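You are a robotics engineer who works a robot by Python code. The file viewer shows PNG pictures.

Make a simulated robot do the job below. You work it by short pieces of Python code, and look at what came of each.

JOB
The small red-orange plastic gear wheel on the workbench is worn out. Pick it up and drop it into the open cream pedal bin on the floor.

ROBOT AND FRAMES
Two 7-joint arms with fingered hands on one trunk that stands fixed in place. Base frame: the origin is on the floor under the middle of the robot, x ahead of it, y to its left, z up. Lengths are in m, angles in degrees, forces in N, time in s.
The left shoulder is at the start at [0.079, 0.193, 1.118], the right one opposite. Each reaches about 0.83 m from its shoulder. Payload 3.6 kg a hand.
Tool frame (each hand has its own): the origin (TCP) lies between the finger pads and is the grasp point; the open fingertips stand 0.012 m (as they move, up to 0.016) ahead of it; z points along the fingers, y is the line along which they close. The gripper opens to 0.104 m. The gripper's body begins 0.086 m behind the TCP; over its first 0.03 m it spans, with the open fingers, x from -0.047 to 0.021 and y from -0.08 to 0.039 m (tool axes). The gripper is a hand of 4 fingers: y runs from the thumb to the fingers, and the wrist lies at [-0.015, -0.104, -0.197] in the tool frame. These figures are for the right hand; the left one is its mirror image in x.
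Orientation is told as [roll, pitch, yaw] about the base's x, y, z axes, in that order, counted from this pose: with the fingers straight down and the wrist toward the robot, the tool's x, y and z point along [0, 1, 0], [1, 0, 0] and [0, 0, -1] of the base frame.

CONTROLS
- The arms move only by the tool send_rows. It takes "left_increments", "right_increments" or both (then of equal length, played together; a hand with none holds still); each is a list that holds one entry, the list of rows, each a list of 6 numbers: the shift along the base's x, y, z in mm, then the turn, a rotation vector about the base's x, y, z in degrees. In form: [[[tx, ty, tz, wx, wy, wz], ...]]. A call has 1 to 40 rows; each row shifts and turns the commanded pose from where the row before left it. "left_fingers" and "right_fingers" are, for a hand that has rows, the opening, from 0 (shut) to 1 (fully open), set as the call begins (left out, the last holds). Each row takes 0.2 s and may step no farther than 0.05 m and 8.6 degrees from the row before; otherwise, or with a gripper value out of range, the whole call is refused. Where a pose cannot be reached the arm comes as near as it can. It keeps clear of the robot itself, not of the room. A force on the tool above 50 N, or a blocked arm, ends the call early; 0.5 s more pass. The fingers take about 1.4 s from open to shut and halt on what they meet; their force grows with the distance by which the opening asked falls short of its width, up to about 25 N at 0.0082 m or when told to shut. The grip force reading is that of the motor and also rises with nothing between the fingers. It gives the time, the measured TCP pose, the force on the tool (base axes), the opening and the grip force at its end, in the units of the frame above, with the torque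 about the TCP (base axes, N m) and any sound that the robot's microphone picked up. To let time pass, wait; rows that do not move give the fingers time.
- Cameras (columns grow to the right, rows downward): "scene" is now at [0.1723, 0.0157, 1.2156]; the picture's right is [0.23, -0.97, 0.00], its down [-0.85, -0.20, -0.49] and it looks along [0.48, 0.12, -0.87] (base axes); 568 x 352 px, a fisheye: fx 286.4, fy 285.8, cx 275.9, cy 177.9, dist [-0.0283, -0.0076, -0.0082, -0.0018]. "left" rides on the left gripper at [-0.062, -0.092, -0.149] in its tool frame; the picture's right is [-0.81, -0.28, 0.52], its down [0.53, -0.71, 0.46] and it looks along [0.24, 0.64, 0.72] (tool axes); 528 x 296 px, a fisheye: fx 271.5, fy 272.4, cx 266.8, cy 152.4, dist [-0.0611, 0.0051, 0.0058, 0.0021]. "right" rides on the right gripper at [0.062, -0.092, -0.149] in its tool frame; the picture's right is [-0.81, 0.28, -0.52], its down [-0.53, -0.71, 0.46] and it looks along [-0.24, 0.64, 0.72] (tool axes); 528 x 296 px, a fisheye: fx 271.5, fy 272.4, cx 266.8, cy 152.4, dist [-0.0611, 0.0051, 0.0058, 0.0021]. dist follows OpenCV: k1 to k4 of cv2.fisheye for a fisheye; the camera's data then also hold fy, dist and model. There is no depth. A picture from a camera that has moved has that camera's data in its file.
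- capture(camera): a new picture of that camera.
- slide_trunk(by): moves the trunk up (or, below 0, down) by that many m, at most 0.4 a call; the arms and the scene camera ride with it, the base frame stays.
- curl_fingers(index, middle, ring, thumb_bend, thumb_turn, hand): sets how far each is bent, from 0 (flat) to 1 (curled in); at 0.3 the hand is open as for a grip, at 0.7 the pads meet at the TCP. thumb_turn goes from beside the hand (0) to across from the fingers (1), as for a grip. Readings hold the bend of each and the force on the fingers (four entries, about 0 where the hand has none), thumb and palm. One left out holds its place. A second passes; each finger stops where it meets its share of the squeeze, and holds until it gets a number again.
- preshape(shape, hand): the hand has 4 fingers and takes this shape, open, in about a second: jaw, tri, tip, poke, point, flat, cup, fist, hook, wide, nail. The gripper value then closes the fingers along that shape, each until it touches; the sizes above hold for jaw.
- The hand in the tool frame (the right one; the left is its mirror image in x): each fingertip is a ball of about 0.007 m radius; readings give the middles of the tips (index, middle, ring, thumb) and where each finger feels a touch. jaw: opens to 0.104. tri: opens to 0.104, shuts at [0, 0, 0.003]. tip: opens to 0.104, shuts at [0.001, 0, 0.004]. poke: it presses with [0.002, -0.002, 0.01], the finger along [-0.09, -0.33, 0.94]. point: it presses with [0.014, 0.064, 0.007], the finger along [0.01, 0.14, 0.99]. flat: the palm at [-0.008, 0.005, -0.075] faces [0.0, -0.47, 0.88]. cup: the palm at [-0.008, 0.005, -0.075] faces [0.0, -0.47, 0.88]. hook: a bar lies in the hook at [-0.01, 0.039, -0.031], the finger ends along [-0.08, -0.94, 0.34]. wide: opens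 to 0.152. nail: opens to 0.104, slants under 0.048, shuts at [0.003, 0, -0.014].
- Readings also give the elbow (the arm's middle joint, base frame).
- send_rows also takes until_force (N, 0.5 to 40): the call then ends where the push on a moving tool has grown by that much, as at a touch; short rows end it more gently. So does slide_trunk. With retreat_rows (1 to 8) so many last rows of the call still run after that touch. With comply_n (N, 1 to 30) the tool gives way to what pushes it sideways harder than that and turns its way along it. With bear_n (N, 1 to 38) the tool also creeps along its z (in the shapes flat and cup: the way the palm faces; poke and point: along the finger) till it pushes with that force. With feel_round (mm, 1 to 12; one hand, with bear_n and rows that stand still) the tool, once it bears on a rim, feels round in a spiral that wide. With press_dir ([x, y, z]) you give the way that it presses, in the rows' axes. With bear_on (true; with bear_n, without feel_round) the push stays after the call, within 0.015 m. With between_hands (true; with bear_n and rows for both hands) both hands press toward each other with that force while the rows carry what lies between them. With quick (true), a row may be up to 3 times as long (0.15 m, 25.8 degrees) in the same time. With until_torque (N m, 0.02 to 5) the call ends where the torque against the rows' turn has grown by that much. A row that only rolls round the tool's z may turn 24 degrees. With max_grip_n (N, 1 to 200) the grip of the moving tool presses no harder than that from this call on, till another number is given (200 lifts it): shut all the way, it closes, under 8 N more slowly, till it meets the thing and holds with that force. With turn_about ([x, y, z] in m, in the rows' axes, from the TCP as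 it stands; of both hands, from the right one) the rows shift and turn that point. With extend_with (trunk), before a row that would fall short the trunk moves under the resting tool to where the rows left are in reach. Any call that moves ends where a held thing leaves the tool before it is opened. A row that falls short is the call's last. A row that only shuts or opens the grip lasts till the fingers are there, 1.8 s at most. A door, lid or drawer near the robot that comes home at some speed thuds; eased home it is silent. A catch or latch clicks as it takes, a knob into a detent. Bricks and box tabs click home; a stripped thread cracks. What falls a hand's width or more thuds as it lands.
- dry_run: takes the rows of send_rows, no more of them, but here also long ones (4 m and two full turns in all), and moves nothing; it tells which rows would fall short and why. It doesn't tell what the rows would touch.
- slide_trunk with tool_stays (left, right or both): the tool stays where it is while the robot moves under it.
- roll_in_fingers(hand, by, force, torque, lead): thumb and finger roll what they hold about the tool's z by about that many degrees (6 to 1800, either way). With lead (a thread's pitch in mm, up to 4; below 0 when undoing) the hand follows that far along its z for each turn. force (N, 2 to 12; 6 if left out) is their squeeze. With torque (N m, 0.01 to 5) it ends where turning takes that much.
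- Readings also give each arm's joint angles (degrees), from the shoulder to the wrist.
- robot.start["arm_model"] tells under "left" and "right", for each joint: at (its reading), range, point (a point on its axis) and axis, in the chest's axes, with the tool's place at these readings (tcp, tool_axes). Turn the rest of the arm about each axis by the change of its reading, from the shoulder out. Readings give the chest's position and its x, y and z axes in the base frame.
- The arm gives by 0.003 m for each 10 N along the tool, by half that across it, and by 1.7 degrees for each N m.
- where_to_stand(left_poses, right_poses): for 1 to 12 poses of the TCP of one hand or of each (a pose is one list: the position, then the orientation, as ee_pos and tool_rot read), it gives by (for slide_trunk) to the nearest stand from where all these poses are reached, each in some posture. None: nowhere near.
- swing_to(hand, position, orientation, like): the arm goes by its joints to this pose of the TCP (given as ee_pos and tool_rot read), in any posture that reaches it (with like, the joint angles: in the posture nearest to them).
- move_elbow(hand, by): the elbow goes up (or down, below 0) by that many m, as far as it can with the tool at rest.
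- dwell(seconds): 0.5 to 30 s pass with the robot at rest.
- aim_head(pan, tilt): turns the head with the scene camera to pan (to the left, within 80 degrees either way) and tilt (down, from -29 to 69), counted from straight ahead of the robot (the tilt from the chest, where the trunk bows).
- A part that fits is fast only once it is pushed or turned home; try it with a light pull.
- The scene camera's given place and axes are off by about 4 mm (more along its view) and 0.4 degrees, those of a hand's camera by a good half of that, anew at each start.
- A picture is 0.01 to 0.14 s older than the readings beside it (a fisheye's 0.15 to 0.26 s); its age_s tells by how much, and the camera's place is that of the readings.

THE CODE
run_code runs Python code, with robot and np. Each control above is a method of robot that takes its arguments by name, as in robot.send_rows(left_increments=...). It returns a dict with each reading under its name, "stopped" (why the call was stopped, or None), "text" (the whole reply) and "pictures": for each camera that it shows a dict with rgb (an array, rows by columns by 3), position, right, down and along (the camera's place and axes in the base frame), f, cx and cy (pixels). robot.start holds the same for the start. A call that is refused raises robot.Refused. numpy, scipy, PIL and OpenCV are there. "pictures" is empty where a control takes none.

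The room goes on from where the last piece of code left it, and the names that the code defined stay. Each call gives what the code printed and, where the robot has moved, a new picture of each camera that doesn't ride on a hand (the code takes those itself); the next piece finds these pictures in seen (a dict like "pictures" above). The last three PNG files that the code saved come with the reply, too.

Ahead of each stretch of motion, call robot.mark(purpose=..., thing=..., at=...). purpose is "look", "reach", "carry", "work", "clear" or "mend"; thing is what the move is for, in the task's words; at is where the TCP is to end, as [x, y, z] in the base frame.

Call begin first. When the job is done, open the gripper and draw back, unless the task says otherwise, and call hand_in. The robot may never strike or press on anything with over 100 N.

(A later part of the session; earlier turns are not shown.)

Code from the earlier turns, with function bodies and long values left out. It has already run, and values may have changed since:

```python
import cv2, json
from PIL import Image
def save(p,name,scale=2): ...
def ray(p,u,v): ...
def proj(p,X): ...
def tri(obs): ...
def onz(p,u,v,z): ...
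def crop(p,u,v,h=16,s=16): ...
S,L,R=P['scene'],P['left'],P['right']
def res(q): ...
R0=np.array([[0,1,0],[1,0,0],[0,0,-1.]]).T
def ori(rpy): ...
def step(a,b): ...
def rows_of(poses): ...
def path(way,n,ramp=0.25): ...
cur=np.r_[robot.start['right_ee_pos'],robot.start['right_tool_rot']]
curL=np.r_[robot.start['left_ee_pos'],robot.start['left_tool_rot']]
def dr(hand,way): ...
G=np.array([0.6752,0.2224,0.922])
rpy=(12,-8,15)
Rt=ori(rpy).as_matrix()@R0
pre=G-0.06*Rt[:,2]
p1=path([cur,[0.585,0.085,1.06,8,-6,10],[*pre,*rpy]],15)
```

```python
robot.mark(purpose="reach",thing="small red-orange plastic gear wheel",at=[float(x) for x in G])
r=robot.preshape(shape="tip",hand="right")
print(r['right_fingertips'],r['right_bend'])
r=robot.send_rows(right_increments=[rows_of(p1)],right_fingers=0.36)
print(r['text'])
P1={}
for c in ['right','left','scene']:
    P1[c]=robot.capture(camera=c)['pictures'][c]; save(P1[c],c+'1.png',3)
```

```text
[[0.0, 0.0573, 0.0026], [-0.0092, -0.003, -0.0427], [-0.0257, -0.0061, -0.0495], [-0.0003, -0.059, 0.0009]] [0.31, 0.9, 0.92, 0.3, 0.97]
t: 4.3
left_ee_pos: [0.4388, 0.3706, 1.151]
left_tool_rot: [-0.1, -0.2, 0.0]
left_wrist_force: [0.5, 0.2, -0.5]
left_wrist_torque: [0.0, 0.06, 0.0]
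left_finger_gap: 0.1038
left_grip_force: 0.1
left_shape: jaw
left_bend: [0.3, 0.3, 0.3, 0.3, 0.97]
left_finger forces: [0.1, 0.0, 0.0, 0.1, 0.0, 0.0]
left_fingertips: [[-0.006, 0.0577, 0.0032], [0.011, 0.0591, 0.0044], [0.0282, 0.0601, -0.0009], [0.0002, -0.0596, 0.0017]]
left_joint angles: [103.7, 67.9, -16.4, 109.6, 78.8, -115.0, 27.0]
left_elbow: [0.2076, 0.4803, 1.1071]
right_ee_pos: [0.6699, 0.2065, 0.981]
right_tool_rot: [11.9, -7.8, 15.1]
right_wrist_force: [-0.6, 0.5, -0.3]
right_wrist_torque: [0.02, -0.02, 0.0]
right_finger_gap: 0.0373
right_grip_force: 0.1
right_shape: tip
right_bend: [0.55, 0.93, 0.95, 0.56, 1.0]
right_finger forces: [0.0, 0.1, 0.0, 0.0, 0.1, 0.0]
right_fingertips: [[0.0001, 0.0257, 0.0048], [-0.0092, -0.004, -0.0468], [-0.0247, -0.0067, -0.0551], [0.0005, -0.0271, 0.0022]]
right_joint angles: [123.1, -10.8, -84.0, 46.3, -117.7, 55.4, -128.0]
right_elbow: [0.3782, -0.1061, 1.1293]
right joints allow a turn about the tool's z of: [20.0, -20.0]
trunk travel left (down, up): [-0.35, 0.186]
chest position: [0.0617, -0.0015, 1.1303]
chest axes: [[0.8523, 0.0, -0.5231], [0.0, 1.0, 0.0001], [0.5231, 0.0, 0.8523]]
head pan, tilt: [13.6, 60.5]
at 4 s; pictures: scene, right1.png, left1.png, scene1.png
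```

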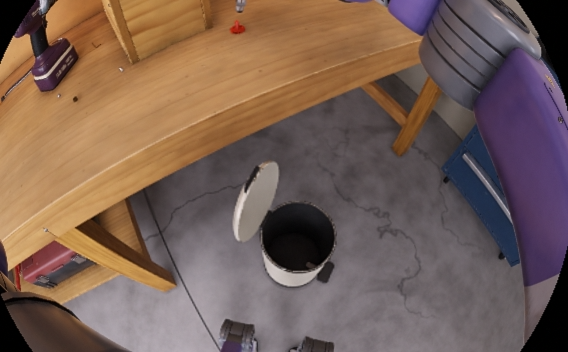

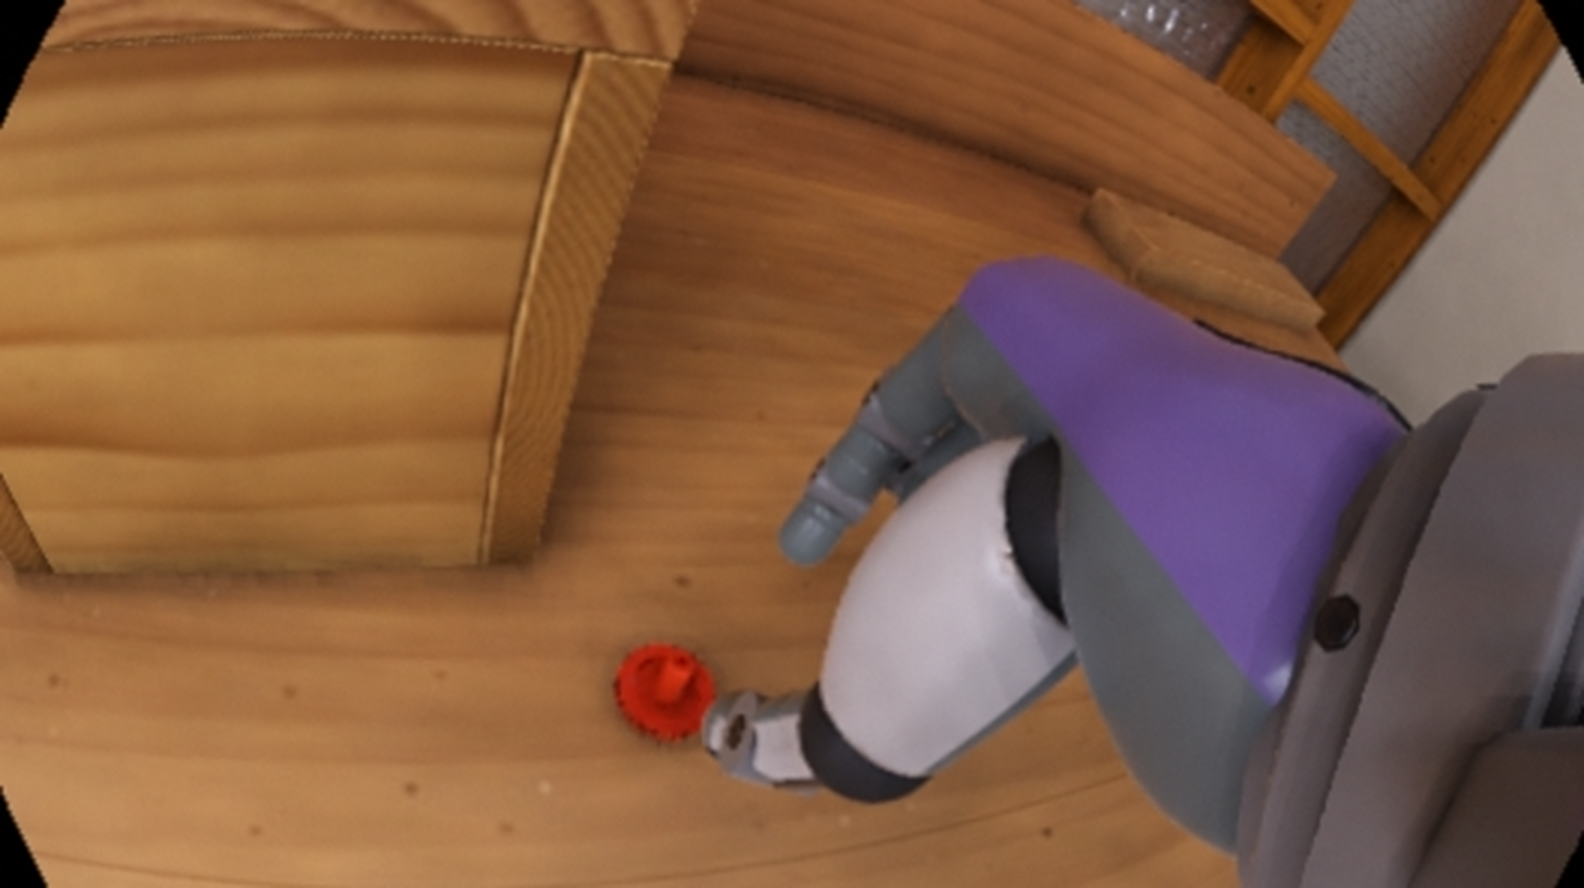

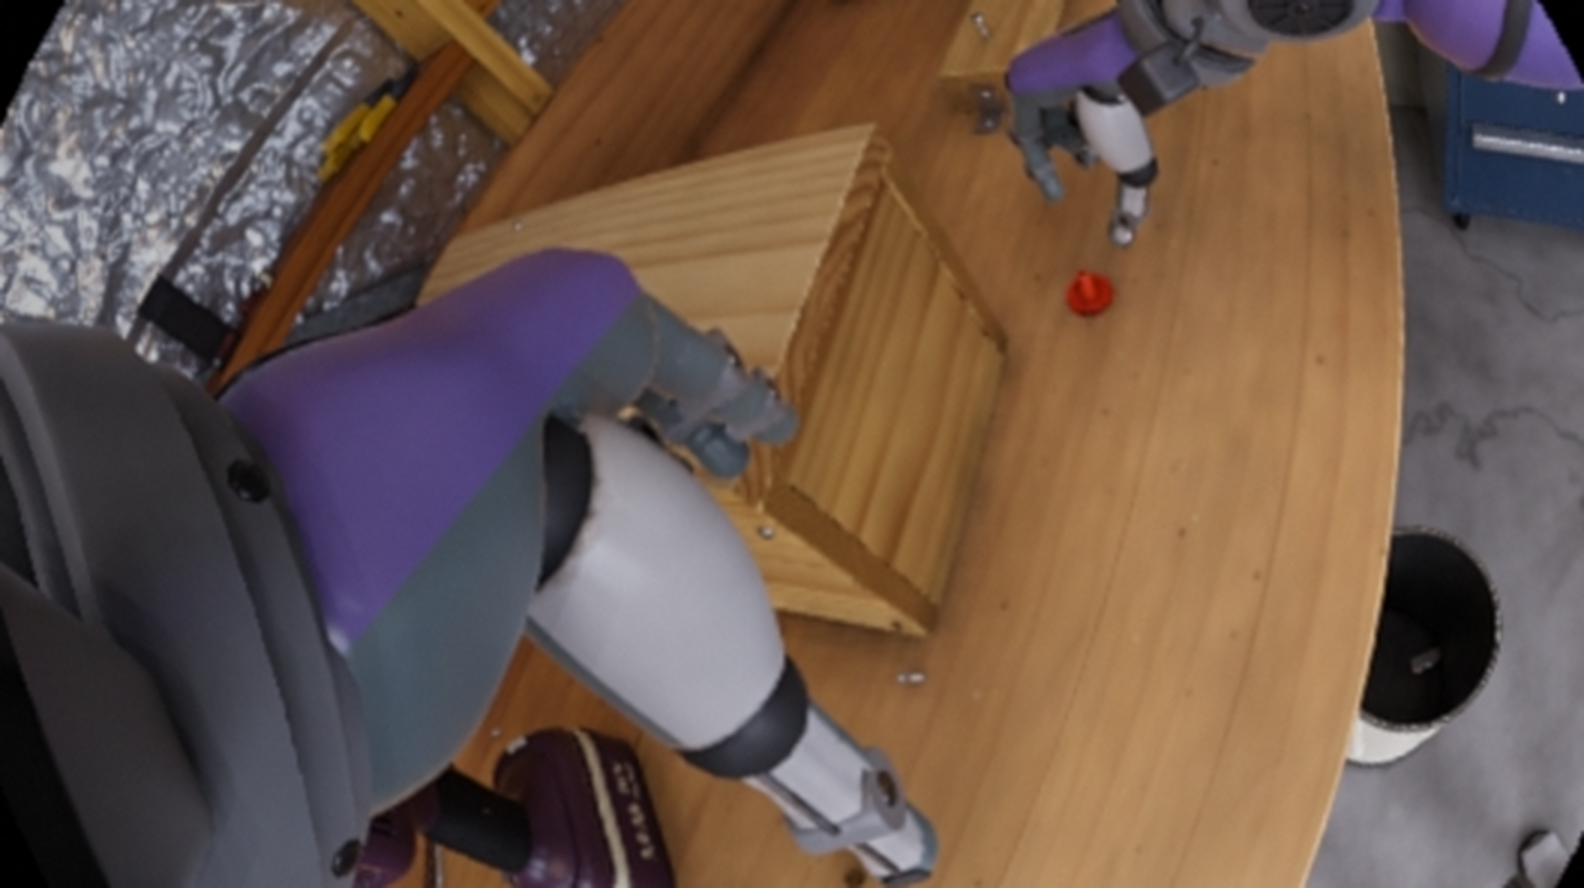

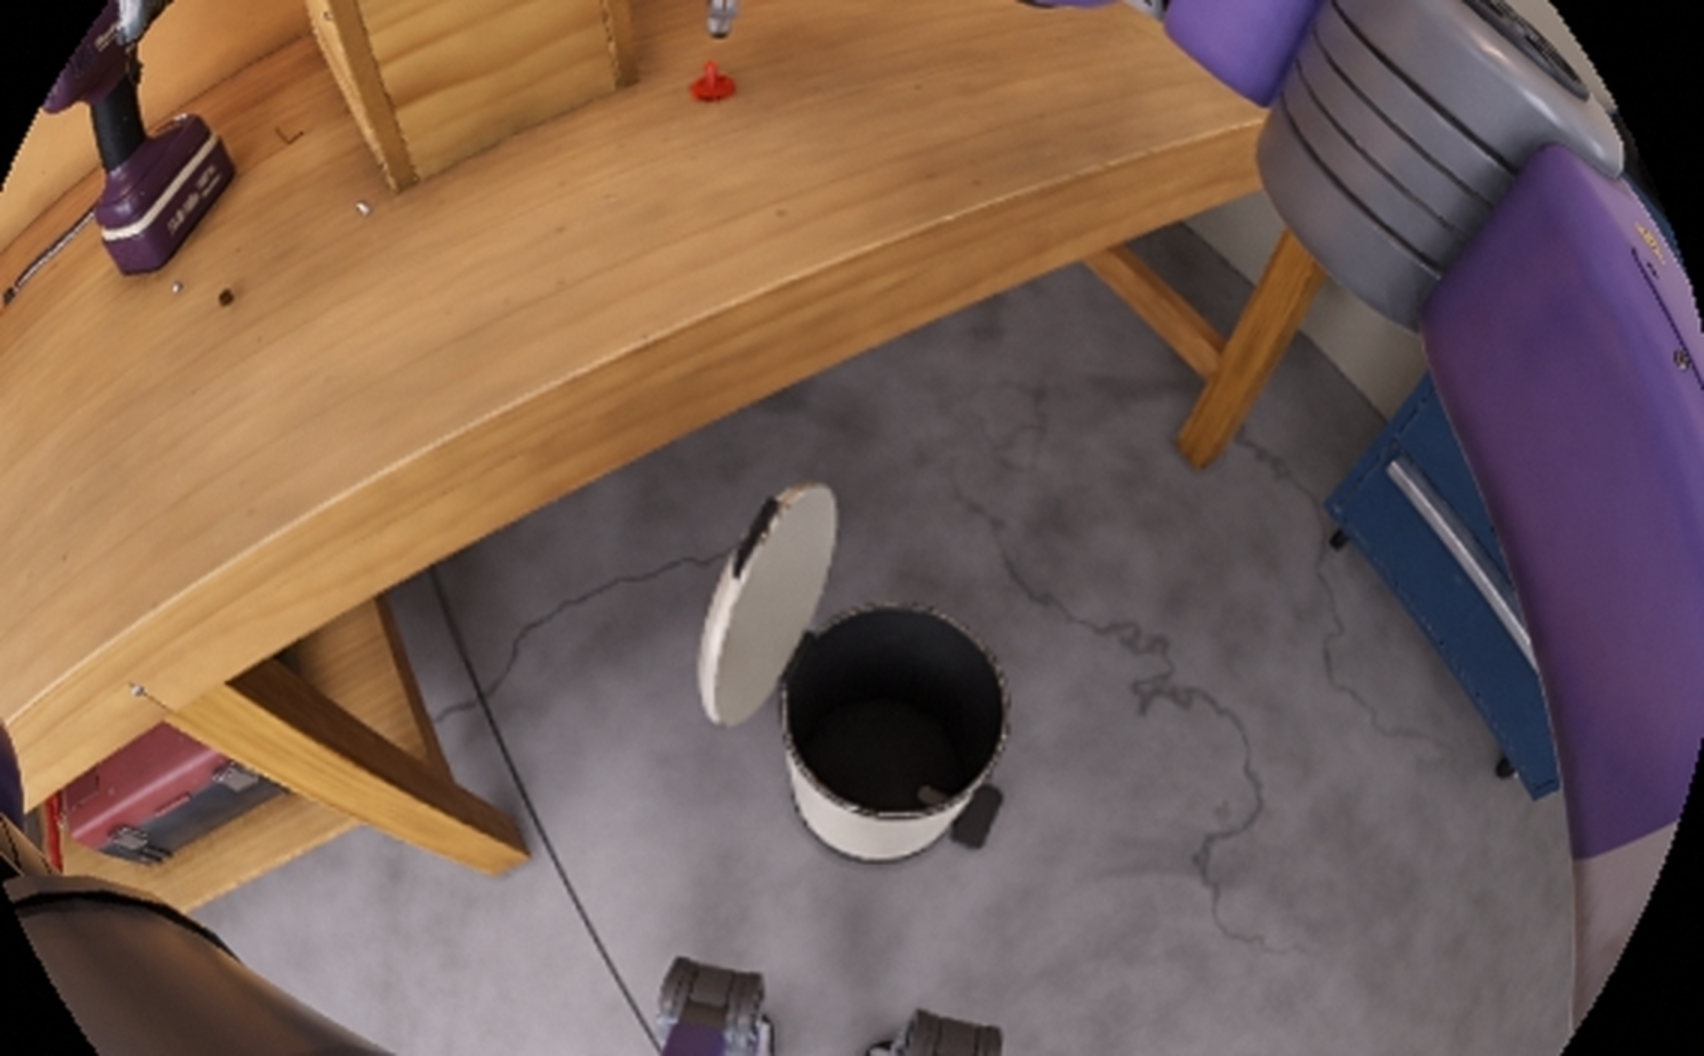

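```python
from PIL import ImageDraw
def tips(r):
    Rt=ori(r['right_tool_rot']).as_matrix()@R0
    return np.array(r['right_ee_pos'])+np.array(r['right_fingertips'])@Rt.T
T=tips(r);print(T)
def annot(p,u,v,h,s,pts):
    im=crop(p,u,v,h,s);d=ImageDraw.Draw(im)
    for X,rad,col in pts:
        q=proj(p,X);x=(q[0]-(u-h)+.5)*s;y=(q[1]-(v-h)+.5)*s
        rr=rad/np.linalg.norm(X-p['position'])*p['f']*s
        d.ellipse([x-rr,y-rr,x+rr,y+rr],outline=col);d.ellipse([x-2,y-2,x+2,y+2],fill=col)
    return im
pts=[(T[0],.007,'lime'),(T[3],.007,'lime'),(np.array([0.6754,0.2226,0.9081]),.0145,'cyan'),(np.array([0.6748,0.2222,0.9268]),.004,'yellow')]
annot(P1['right'],245,212,50,10,pts).save('a.png')
annot(P1['left'],362,80,32,14,pts).save('b.png')
annot(P1['scene'],238,20,20,20,pts).save('c.png')
```

```text
[[0.69481247 0.21434843 0.97985493]
 [0.66518111 0.18590705 1.02394814]
 [0.66634996 0.16874044 1.02846159]
 [0.6440007  0.20048846 0.97529145]]
origin 195 162
origin 330 48
origin 218 0
at 4 s; pictures: a.png, b.png, c.png
```

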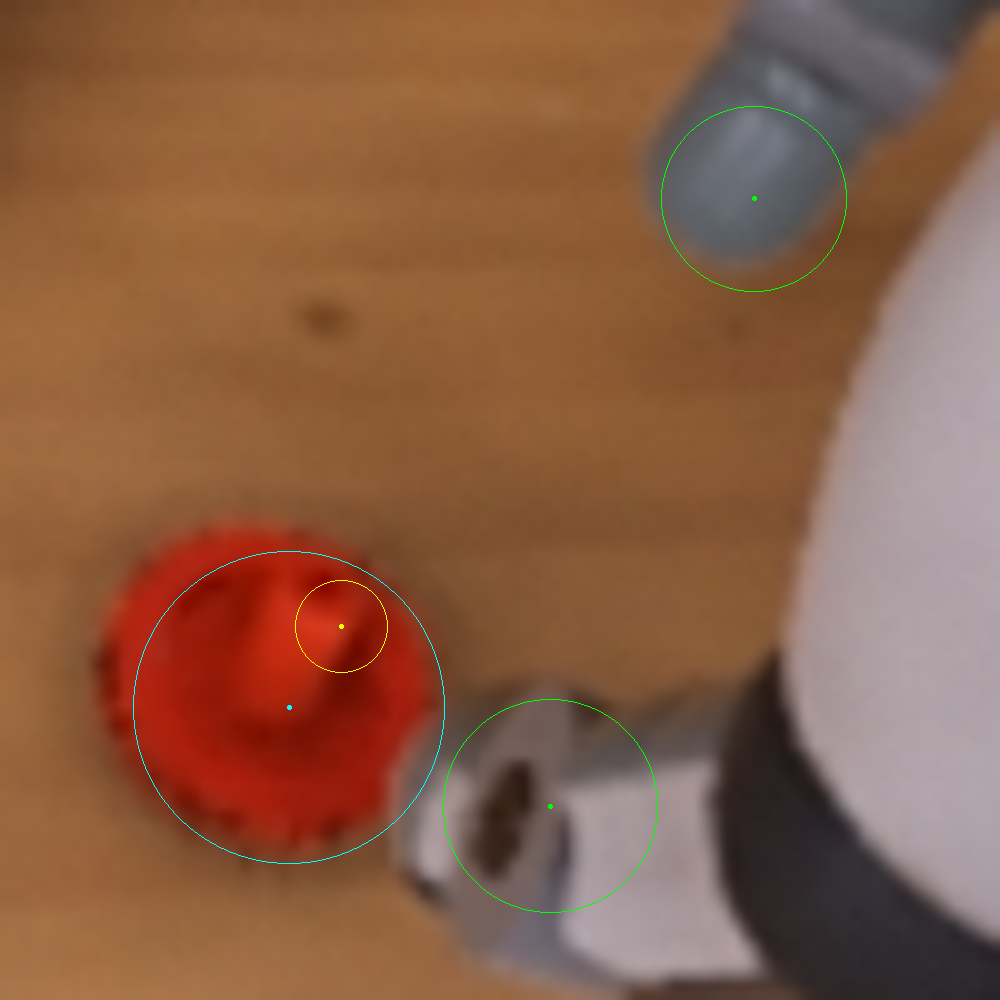

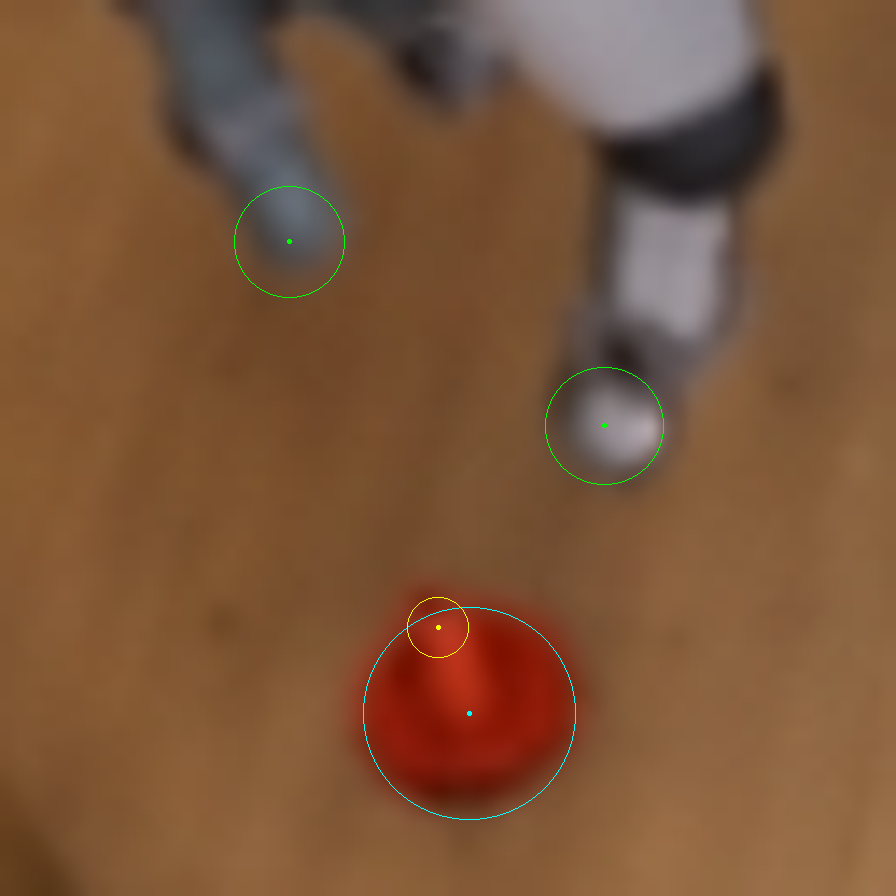

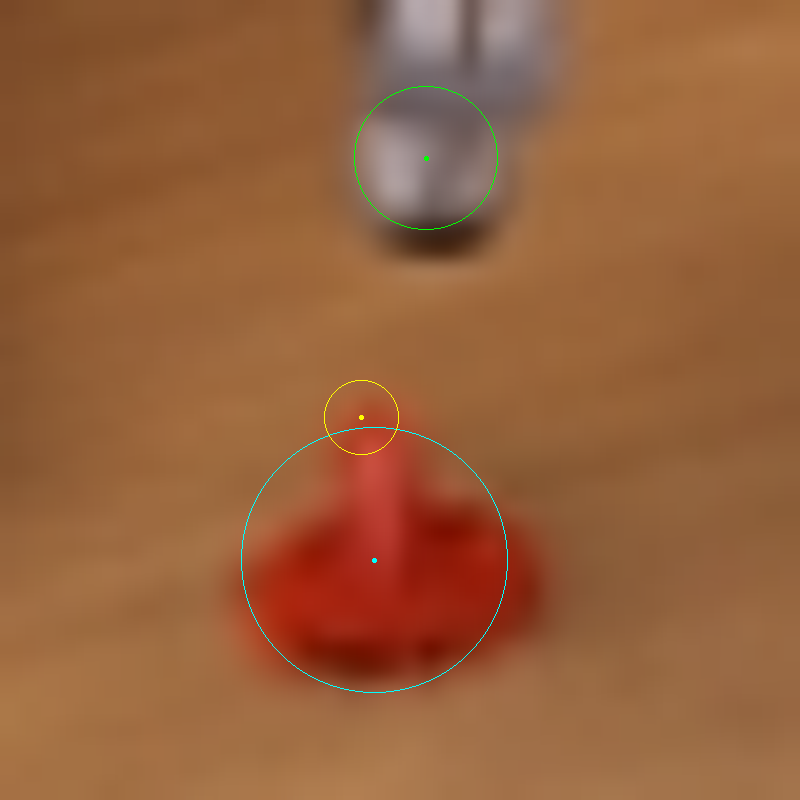

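```python
pinch=np.array([0.6753,0.2226,0.919])
tgt=pinch-Rt@np.array([0.0003,0,0.004])
now=np.array(r['right_ee_pos'])
p2=path([[*now,*rpy],[*tgt,*rpy]],6,ramp=0.4)
robot.mark(purpose="reach",thing="small red-orange plastic gear wheel",at=[float(x) for x in tgt])
r=robot.send_rows(right_increments=[rows_of(p2)],right_fingers=0.28)
print(tgt,r['stopped'],r['right_ee_pos'],r['right_tool_rot'],r['right_wrist_force'],r['right_finger_gap'],r['right_finger forces'])
T=tips(r);print(T)
P2={}
for c in ['right','left','scene']:
    P2[c]=robot.capture(camera=c)['pictures'][c]
pts=[(T[0],.007,'lime'),(T[3],.007,'lime'),(pinch,.004,'yellow')]
annot(P2['right'],262,212,50,10,pts).save('a.png')
annot(P2['left'],362,92,32,14,pts).save('b.png')
annot(P2['scene'],238,22,20,20,pts).save('c.png')
```

```text
[0.67507361 0.22137456 0.92281275] None [0.6759, 0.2237, 0.9225] [12.1, -8.0, 15.1] [0.0, 0.1, 0.1] 0.0306 [0.0, 0.0, 0.0, 0.1, 0.0, 0.0]
[[0.69624875 0.23013854 0.92166715]
 [0.6710851  0.20292255 0.9653485 ]
 [0.67225114 0.18573748 0.96979189]
 [0.65464228 0.2187747  0.91671289]]
origin 212 162
origin 330 60
origin 218 2
at 6 s; pictures: scene, a.png, b.png, c.png
```

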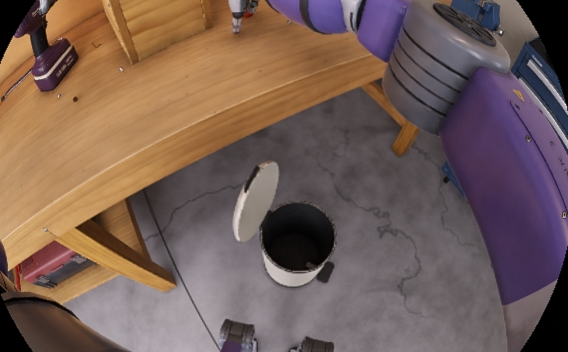

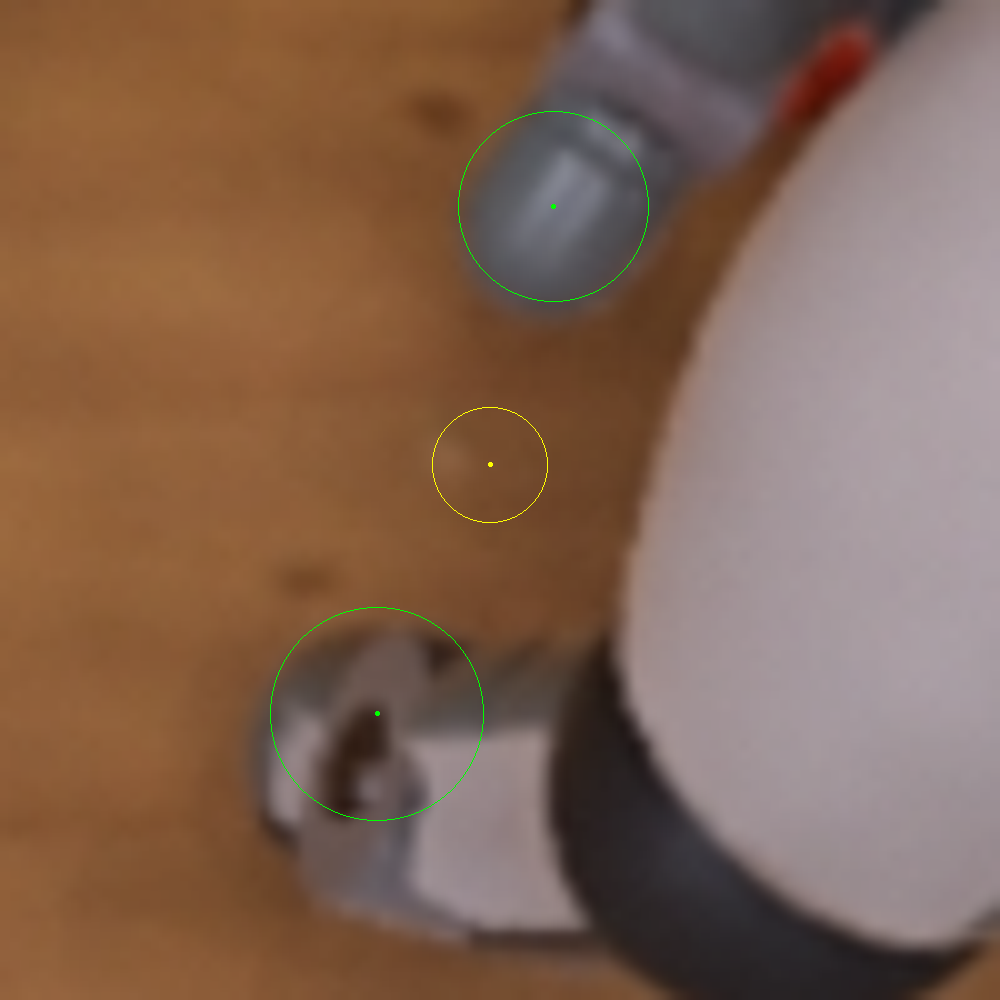

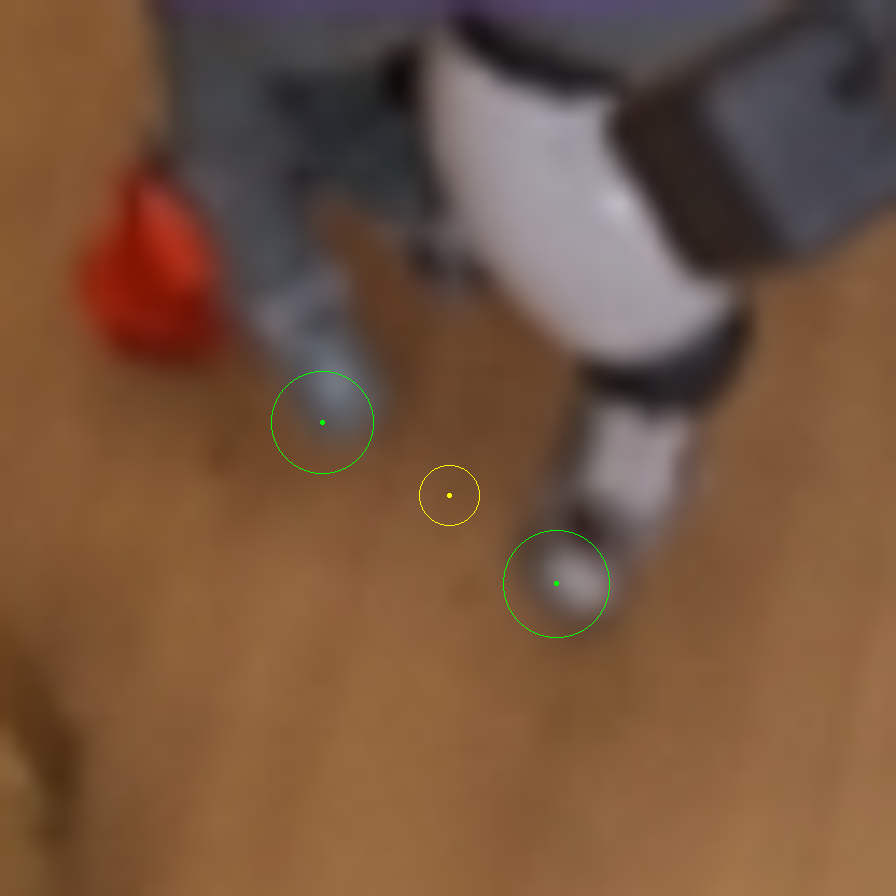

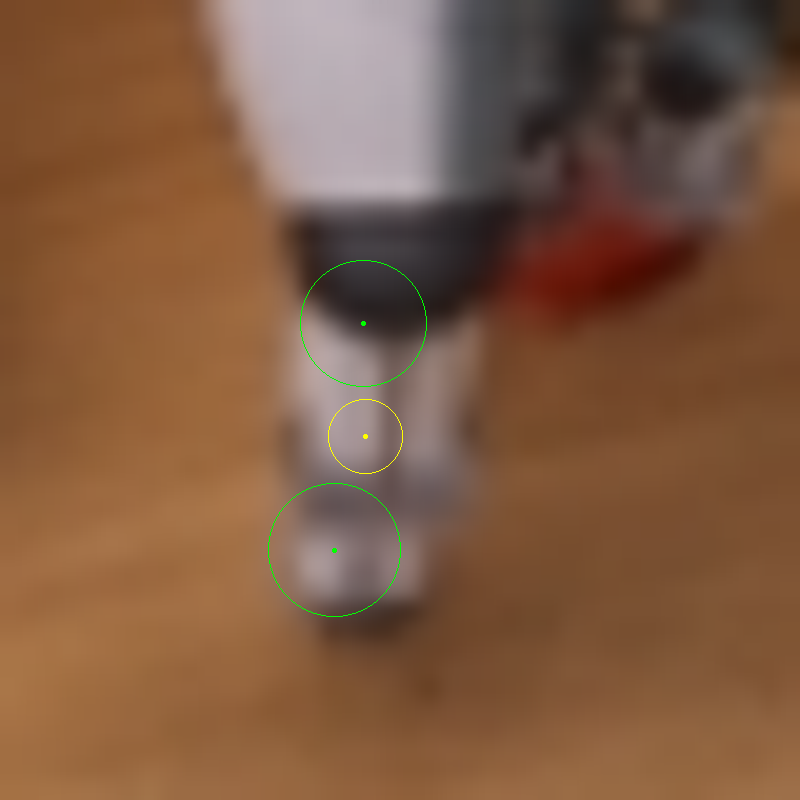

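```python
print(r['text'])
P3={}
for c in ['right','left','scene']:
    P3[c]=robot.capture(camera=c)['pictures'][c]; save(P3[c],c+'1.png',3)
```

```text
t: 5.8
left_ee_pos: [0.4389, 0.3707, 1.1509]
left_tool_rot: [-0.1, -0.2, 0.1]
left_wrist_force: [-0.4, -0.7, 0.6]
left_wrist_torque: [-0.01, 0.02, 0.01]
left_finger_gap: 0.1038
left_grip_force: 0.0
left_shape: jaw
left_bend: [0.3, 0.3, 0.3, 0.3, 0.97]
left_finger forces: [0.0, 0.0, 0.0, 0.0, 0.0, 0.0]
left_fingertips: [[-0.006, 0.0577, 0.0032], [0.011, 0.0591, 0.0044], [0.0282, 0.0601, -0.0009], [0.0002, -0.0596, 0.0017]]
left_joint angles: [103.7, 67.9, -16.4, 109.6, 78.8, -115.0, 27.0]
left_elbow: [0.2076, 0.4803, 1.1071]
right_ee_pos: [0.6759, 0.2237, 0.9225]
right_tool_rot: [12.1, -8.0, 15.1]
right_wrist_force: [0.0, 0.1, 0.1]
right_wrist_torque: [0.03, 0.01, -0.04]
right_finger_gap: 0.0306
right_grip_force: 0.0
right_shape: tip
right_bend: [0.59, 0.93, 0.95, 0.58, 1.0]
right_finger forces: [0.0, 0.0, 0.0, 0.1, 0.0, 0.0]
right_fingertips: [[0.0001, 0.021, 0.0039], [-0.0092, -0.004, -0.0468], [-0.0247, -0.0067, -0.0551], [0.0002, -0.0224, 0.0028]]
right_joint angles: [117.6, -16.3, -86.5, 36.8, -119.5, 48.7, -129.8]
right_elbow: [0.3695, -0.0777, 1.1052]
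right joints allow a turn about the tool's z of: [10.0, -20.0]
trunk travel left (down, up): [-0.35, 0.186]
chest position: [0.0618, -0.0014, 1.1303]
chest axes: [[0.8522, 0.0, -0.5232], [0.0, 1.0, 0.0], [0.5232, 0.0, 0.8522]]
head pan, tilt: [13.6, 60.5]
at 6 s; pictures: right1.png, left1.png, scene1.png
```

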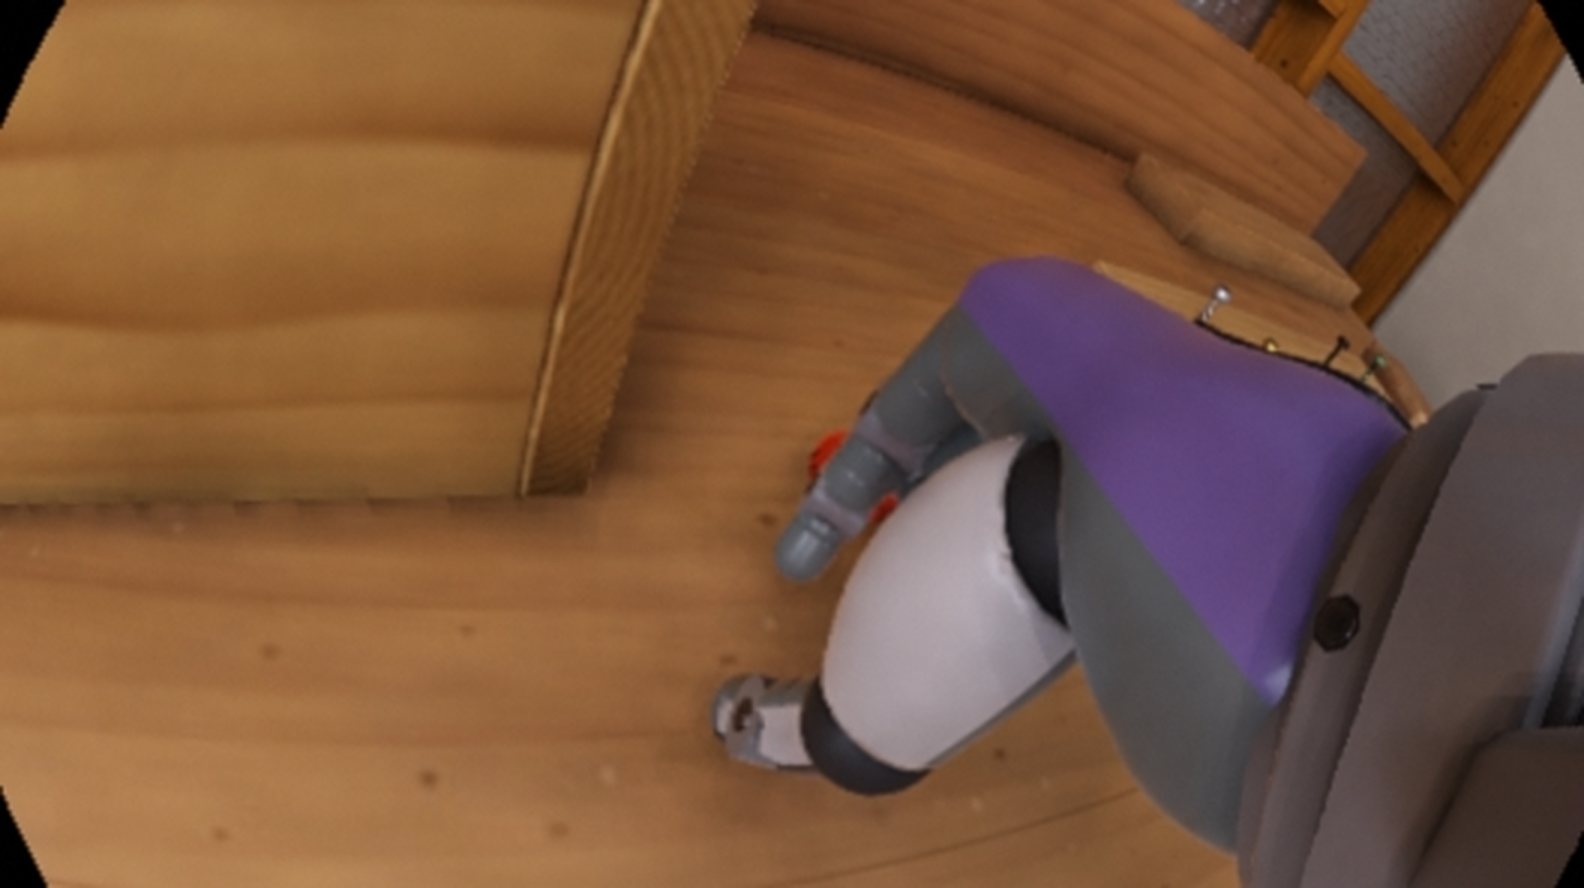

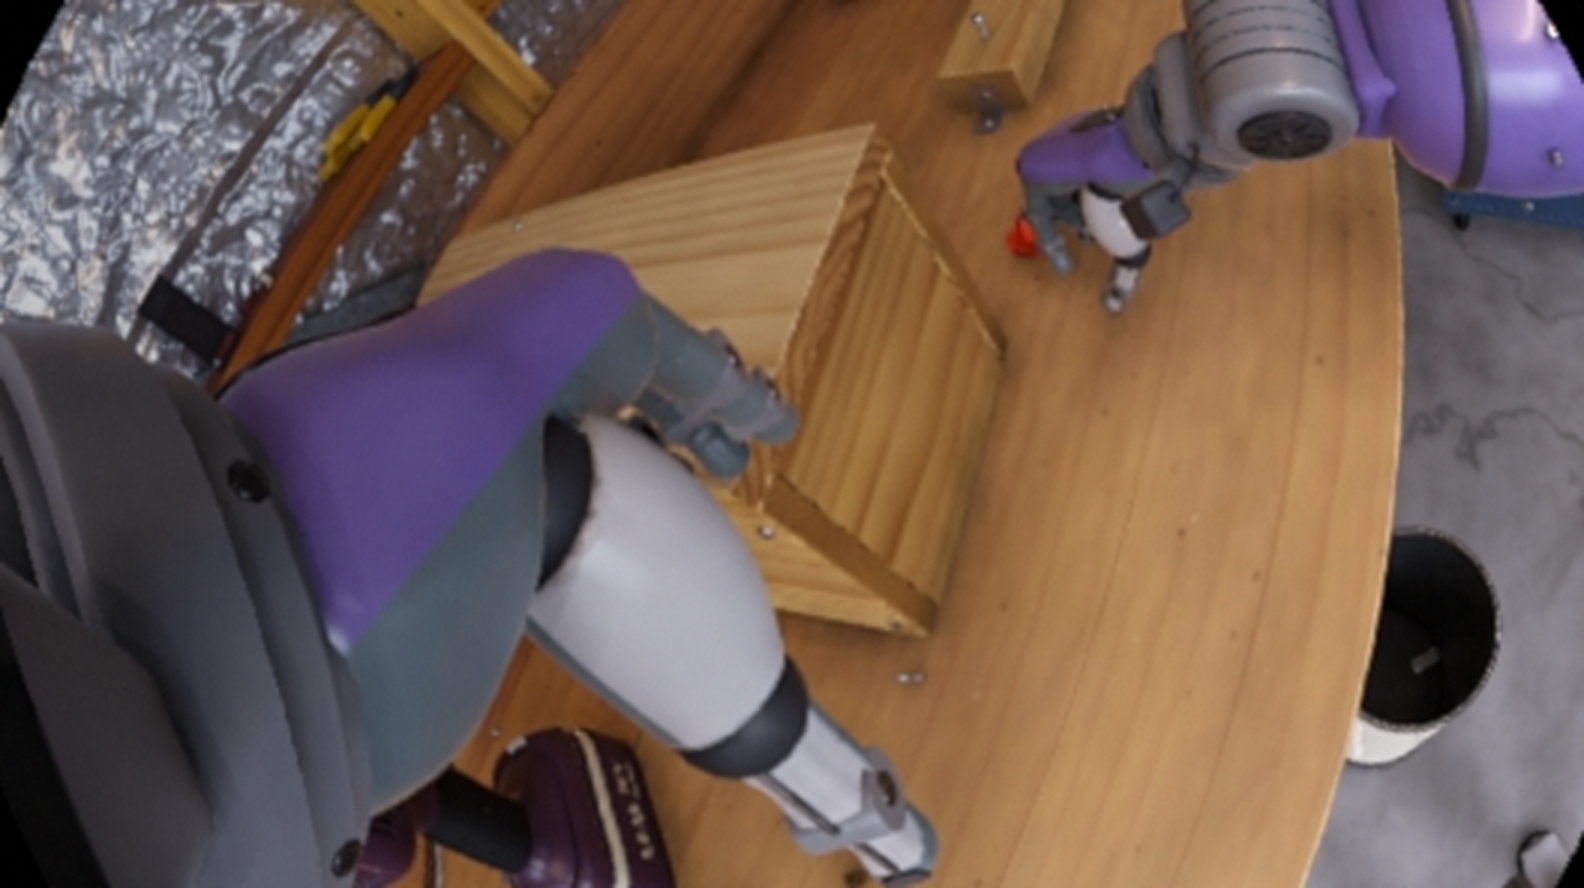

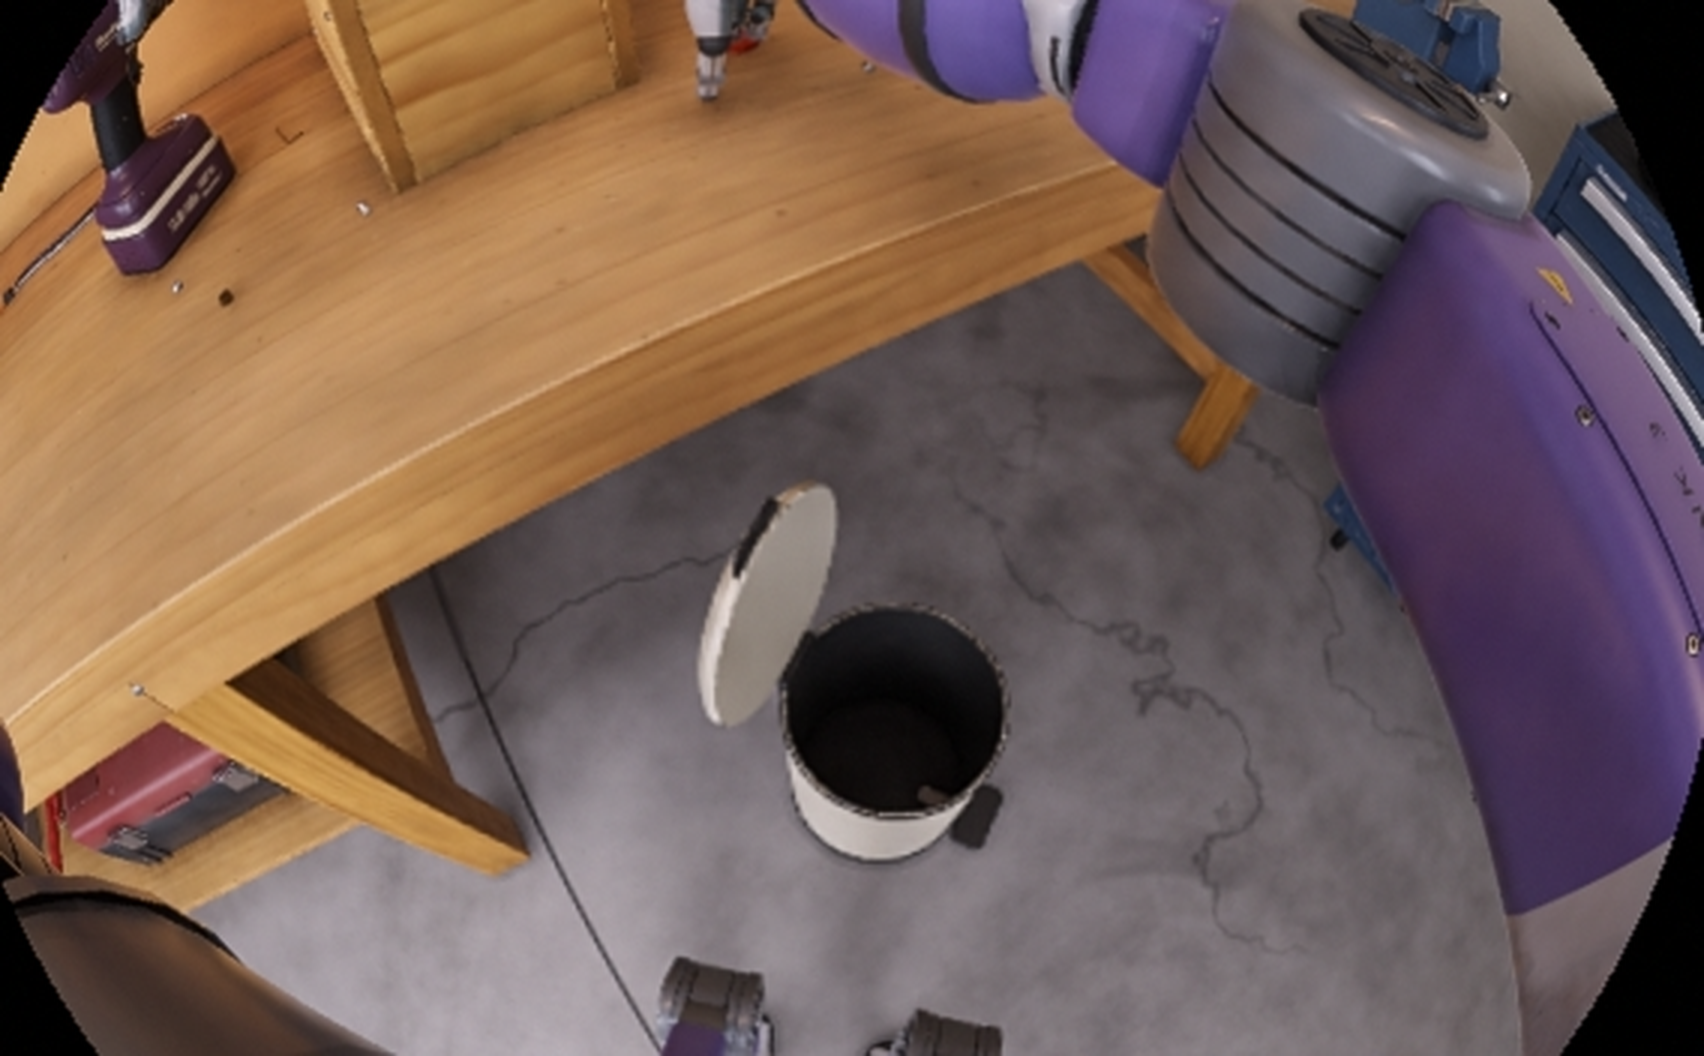

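```python
def c3(x,y): return (x/3-1/3,y/3-1/3)
def dark(p,x,y,h=4):
    u,v=c3(x,y);u=int(round(u));v=int(round(v))
    a=p['rgb'][v-h:v+h+1,u-h:u+h+1].astype(float).sum(2)
    w=np.clip(np.median(a)-a-0.3*(np.median(a)-a.min()),0,None)
    yy,xx=np.mgrid[-h:h+1,-h:h+1]
    return (p,u+(w*xx).sum()/w.sum(),v+(w*yy).sum()/w.sum())
A,B=P1['right'],P3['right']
for a,b in [((682,581),(767,519)),((411,789),(428,778)),((290,691),(270,651)),((506,828),(558,830)),((255,830),(220,833)),((440,675),(466,630))]:
    X,e=tri([dark(A,*a),dark(B,*b)]);print(X,e,'left',proj(P3['left'],X)*3+1,'right0',proj(R,X)*2+.5)
ims=[crop(P3['right'],284,160,24,12),crop(P3['left'],342,80,24,12),crop(P3['scene'],248,14,24,12)]
W=Image.new('RGB',(576*3,576))
for i,m in enumerate(ims):W.paste(m,(576*i,0))
W.save('gear.png')
crop(A,222,230,24,20).save('a.png')
print(B['position'],A['position'],B['age_s'])
```

```text
[0.72502815 0.24615435 0.89224838] [array([0.63, 0.82]), array([-0.74, -1.  ])] left [1031.69233081  285.72464545] right0 [205.88065421  34.39405073]
[0.60596711 0.27015398 0.86795201] [array([0.56, 0.76]), array([-0.75, -0.98])] left [1098.78280116  445.27516983] right0 [109.81509802  99.2907998 ]
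[0.59837393 0.32451706 0.86838329] [array([-0.28,  0.14]), array([ 0.33, -0.17])] left [1030.90667567  501.45192597] right0 [76.40743253 81.57882486]
[0.6089252  0.23431138 0.90274938] [array([0.11, 0.99]), array([-0.17, -1.34])] left [1132.4829133   380.55631349] right0 [132.68370276  85.36141783]
[0.55367549 0.28805948 0.89350223] [array([0.18, 1.08]), array([-0.27, -1.46])] left [1106.5931031   507.75014286] right0 [ 59.84146798 101.99473891]
[0.64191871 0.28818721 0.8771295 ] [array([0.42, 0.26]), array([-0.55, -0.34])] left [1044.66132005  413.28507412] right0 [125.33118176  66.70297951]
origin 260 136
origin 318 56
origin 224 -10
origin 198 206
[0.5597 0.2207 1.068 ] [0.5535 0.2067 1.1289] 0.173
at 6 s; pictures: gear.png, a.png
```

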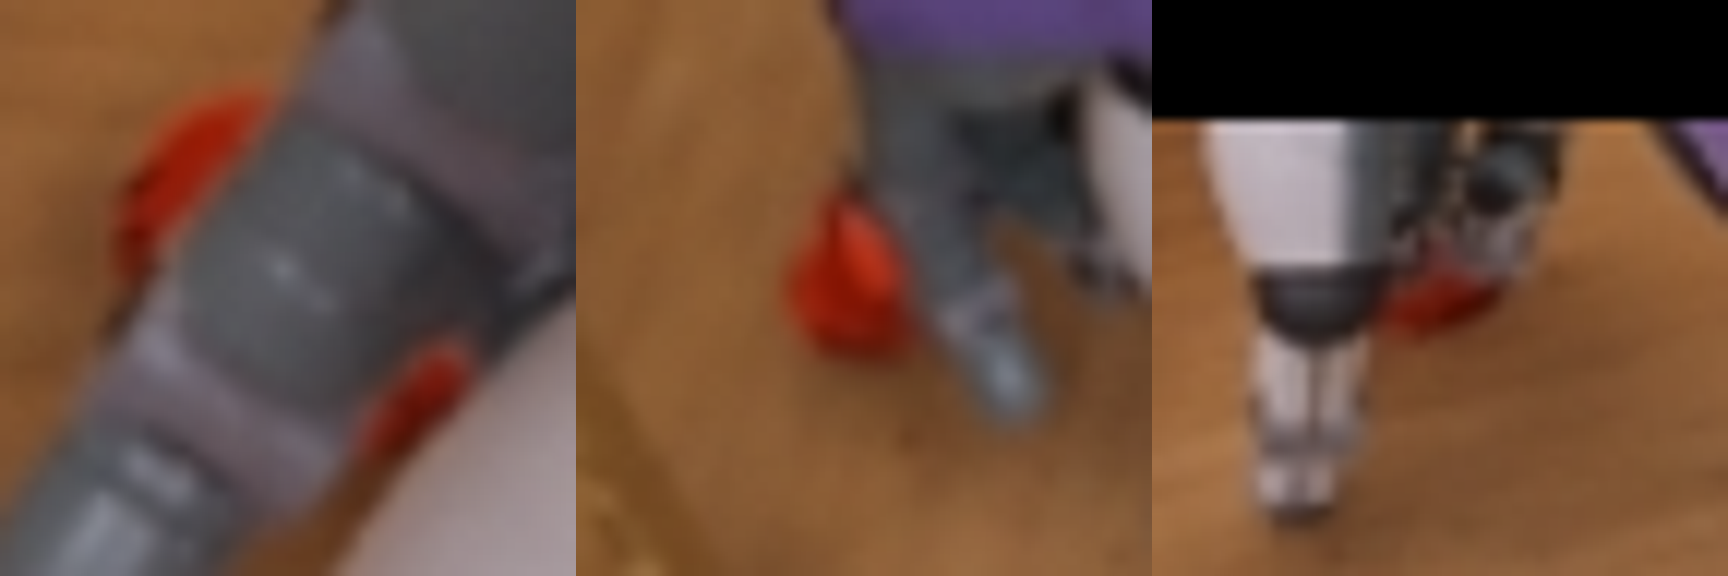

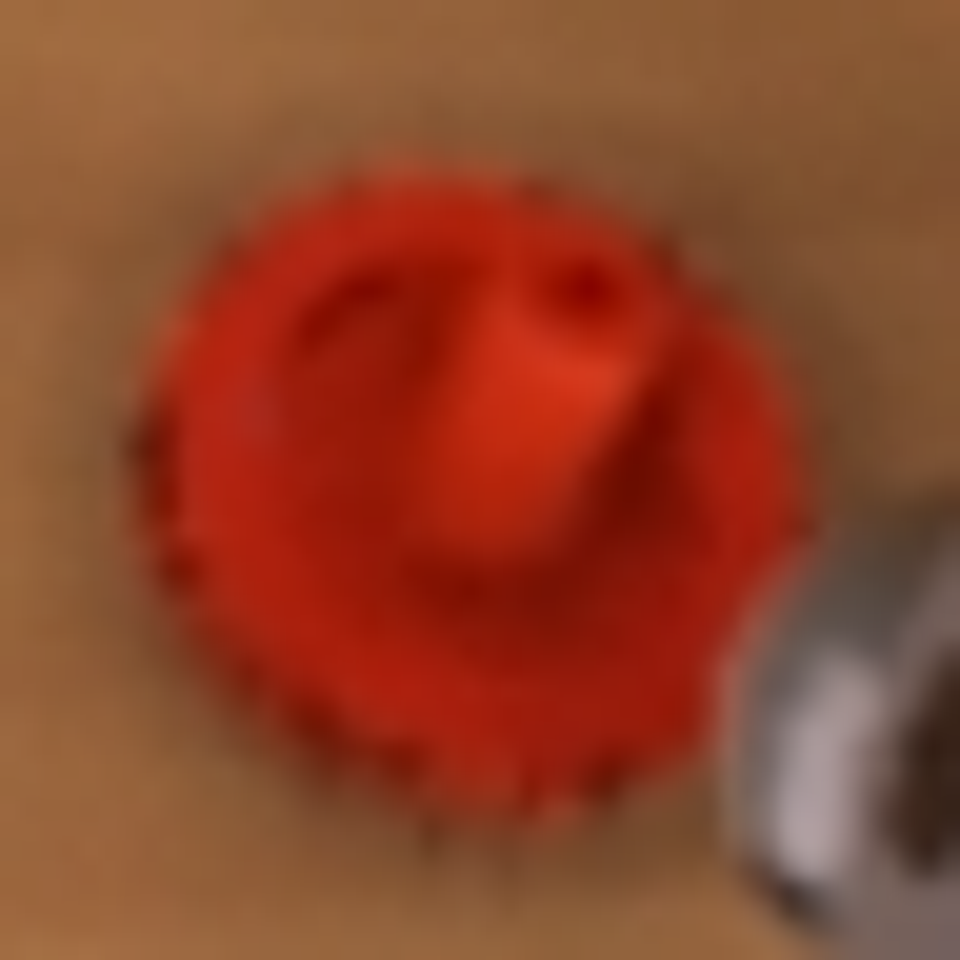

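```python
def ortho(p,z,x0=0.45,x1=0.85,y0=0.05,y1=0.42,res=0.0005):
    xs=np.arange(x1,x0,-res);ys=np.arange(y1,y0,-res)
    X,Y=np.meshgrid(xs,ys,indexing='ij')
    d=np.stack([X,Y,np.full_like(X,z)],-1)-p['position']
    x,y,zz=d@p['right'],d@p['down'],d@p['along']
    rr=np.hypot(x,y);t=np.arctan2(rr,zz);k=p['dist']
    td=t*(1+k[0]*t**2+k[1]*t**4+k[2]*t**6+k[3]*t**8)
    return cv2.remap(p['rgb'],(p['cx']+p['f']*td*x/rr).astype('f'),(p['cy']+p['fy']*td*y/rr).astype('f'),cv2.INTER_CUBIC)
def avgcap(c,n=6):
    ps=[robot.capture(camera=c)['pictures'][c] for _ in range(n)]
    p=dict(ps[-1]);p['rgb']=np.mean([q['rgb'] for q in ps],0).round().astype('uint8');return p
P4={c:avgcap(c) for c in ['right','left','scene']}
def hp(a):
    g=a.astype('f').mean(2);return np.clip(128+(g-cv2.GaussianBlur(g,(0,0),15))*8,0,255).astype('uint8')
Image.fromarray(np.hstack([hp(ortho(P4[c],0.901)) for c in ['right','left']])).save('a.png')
Image.fromarray(np.hstack([hp(ortho(p,0.901)) for p in [R,P4['scene']]])).save('b.png')
Image.fromarray(np.hstack([ortho(P4[c],0.907) for c in ['right','left']])).save('c.png')
```

```text
at 6 s; pictures: a.png, b.png, c.png
```

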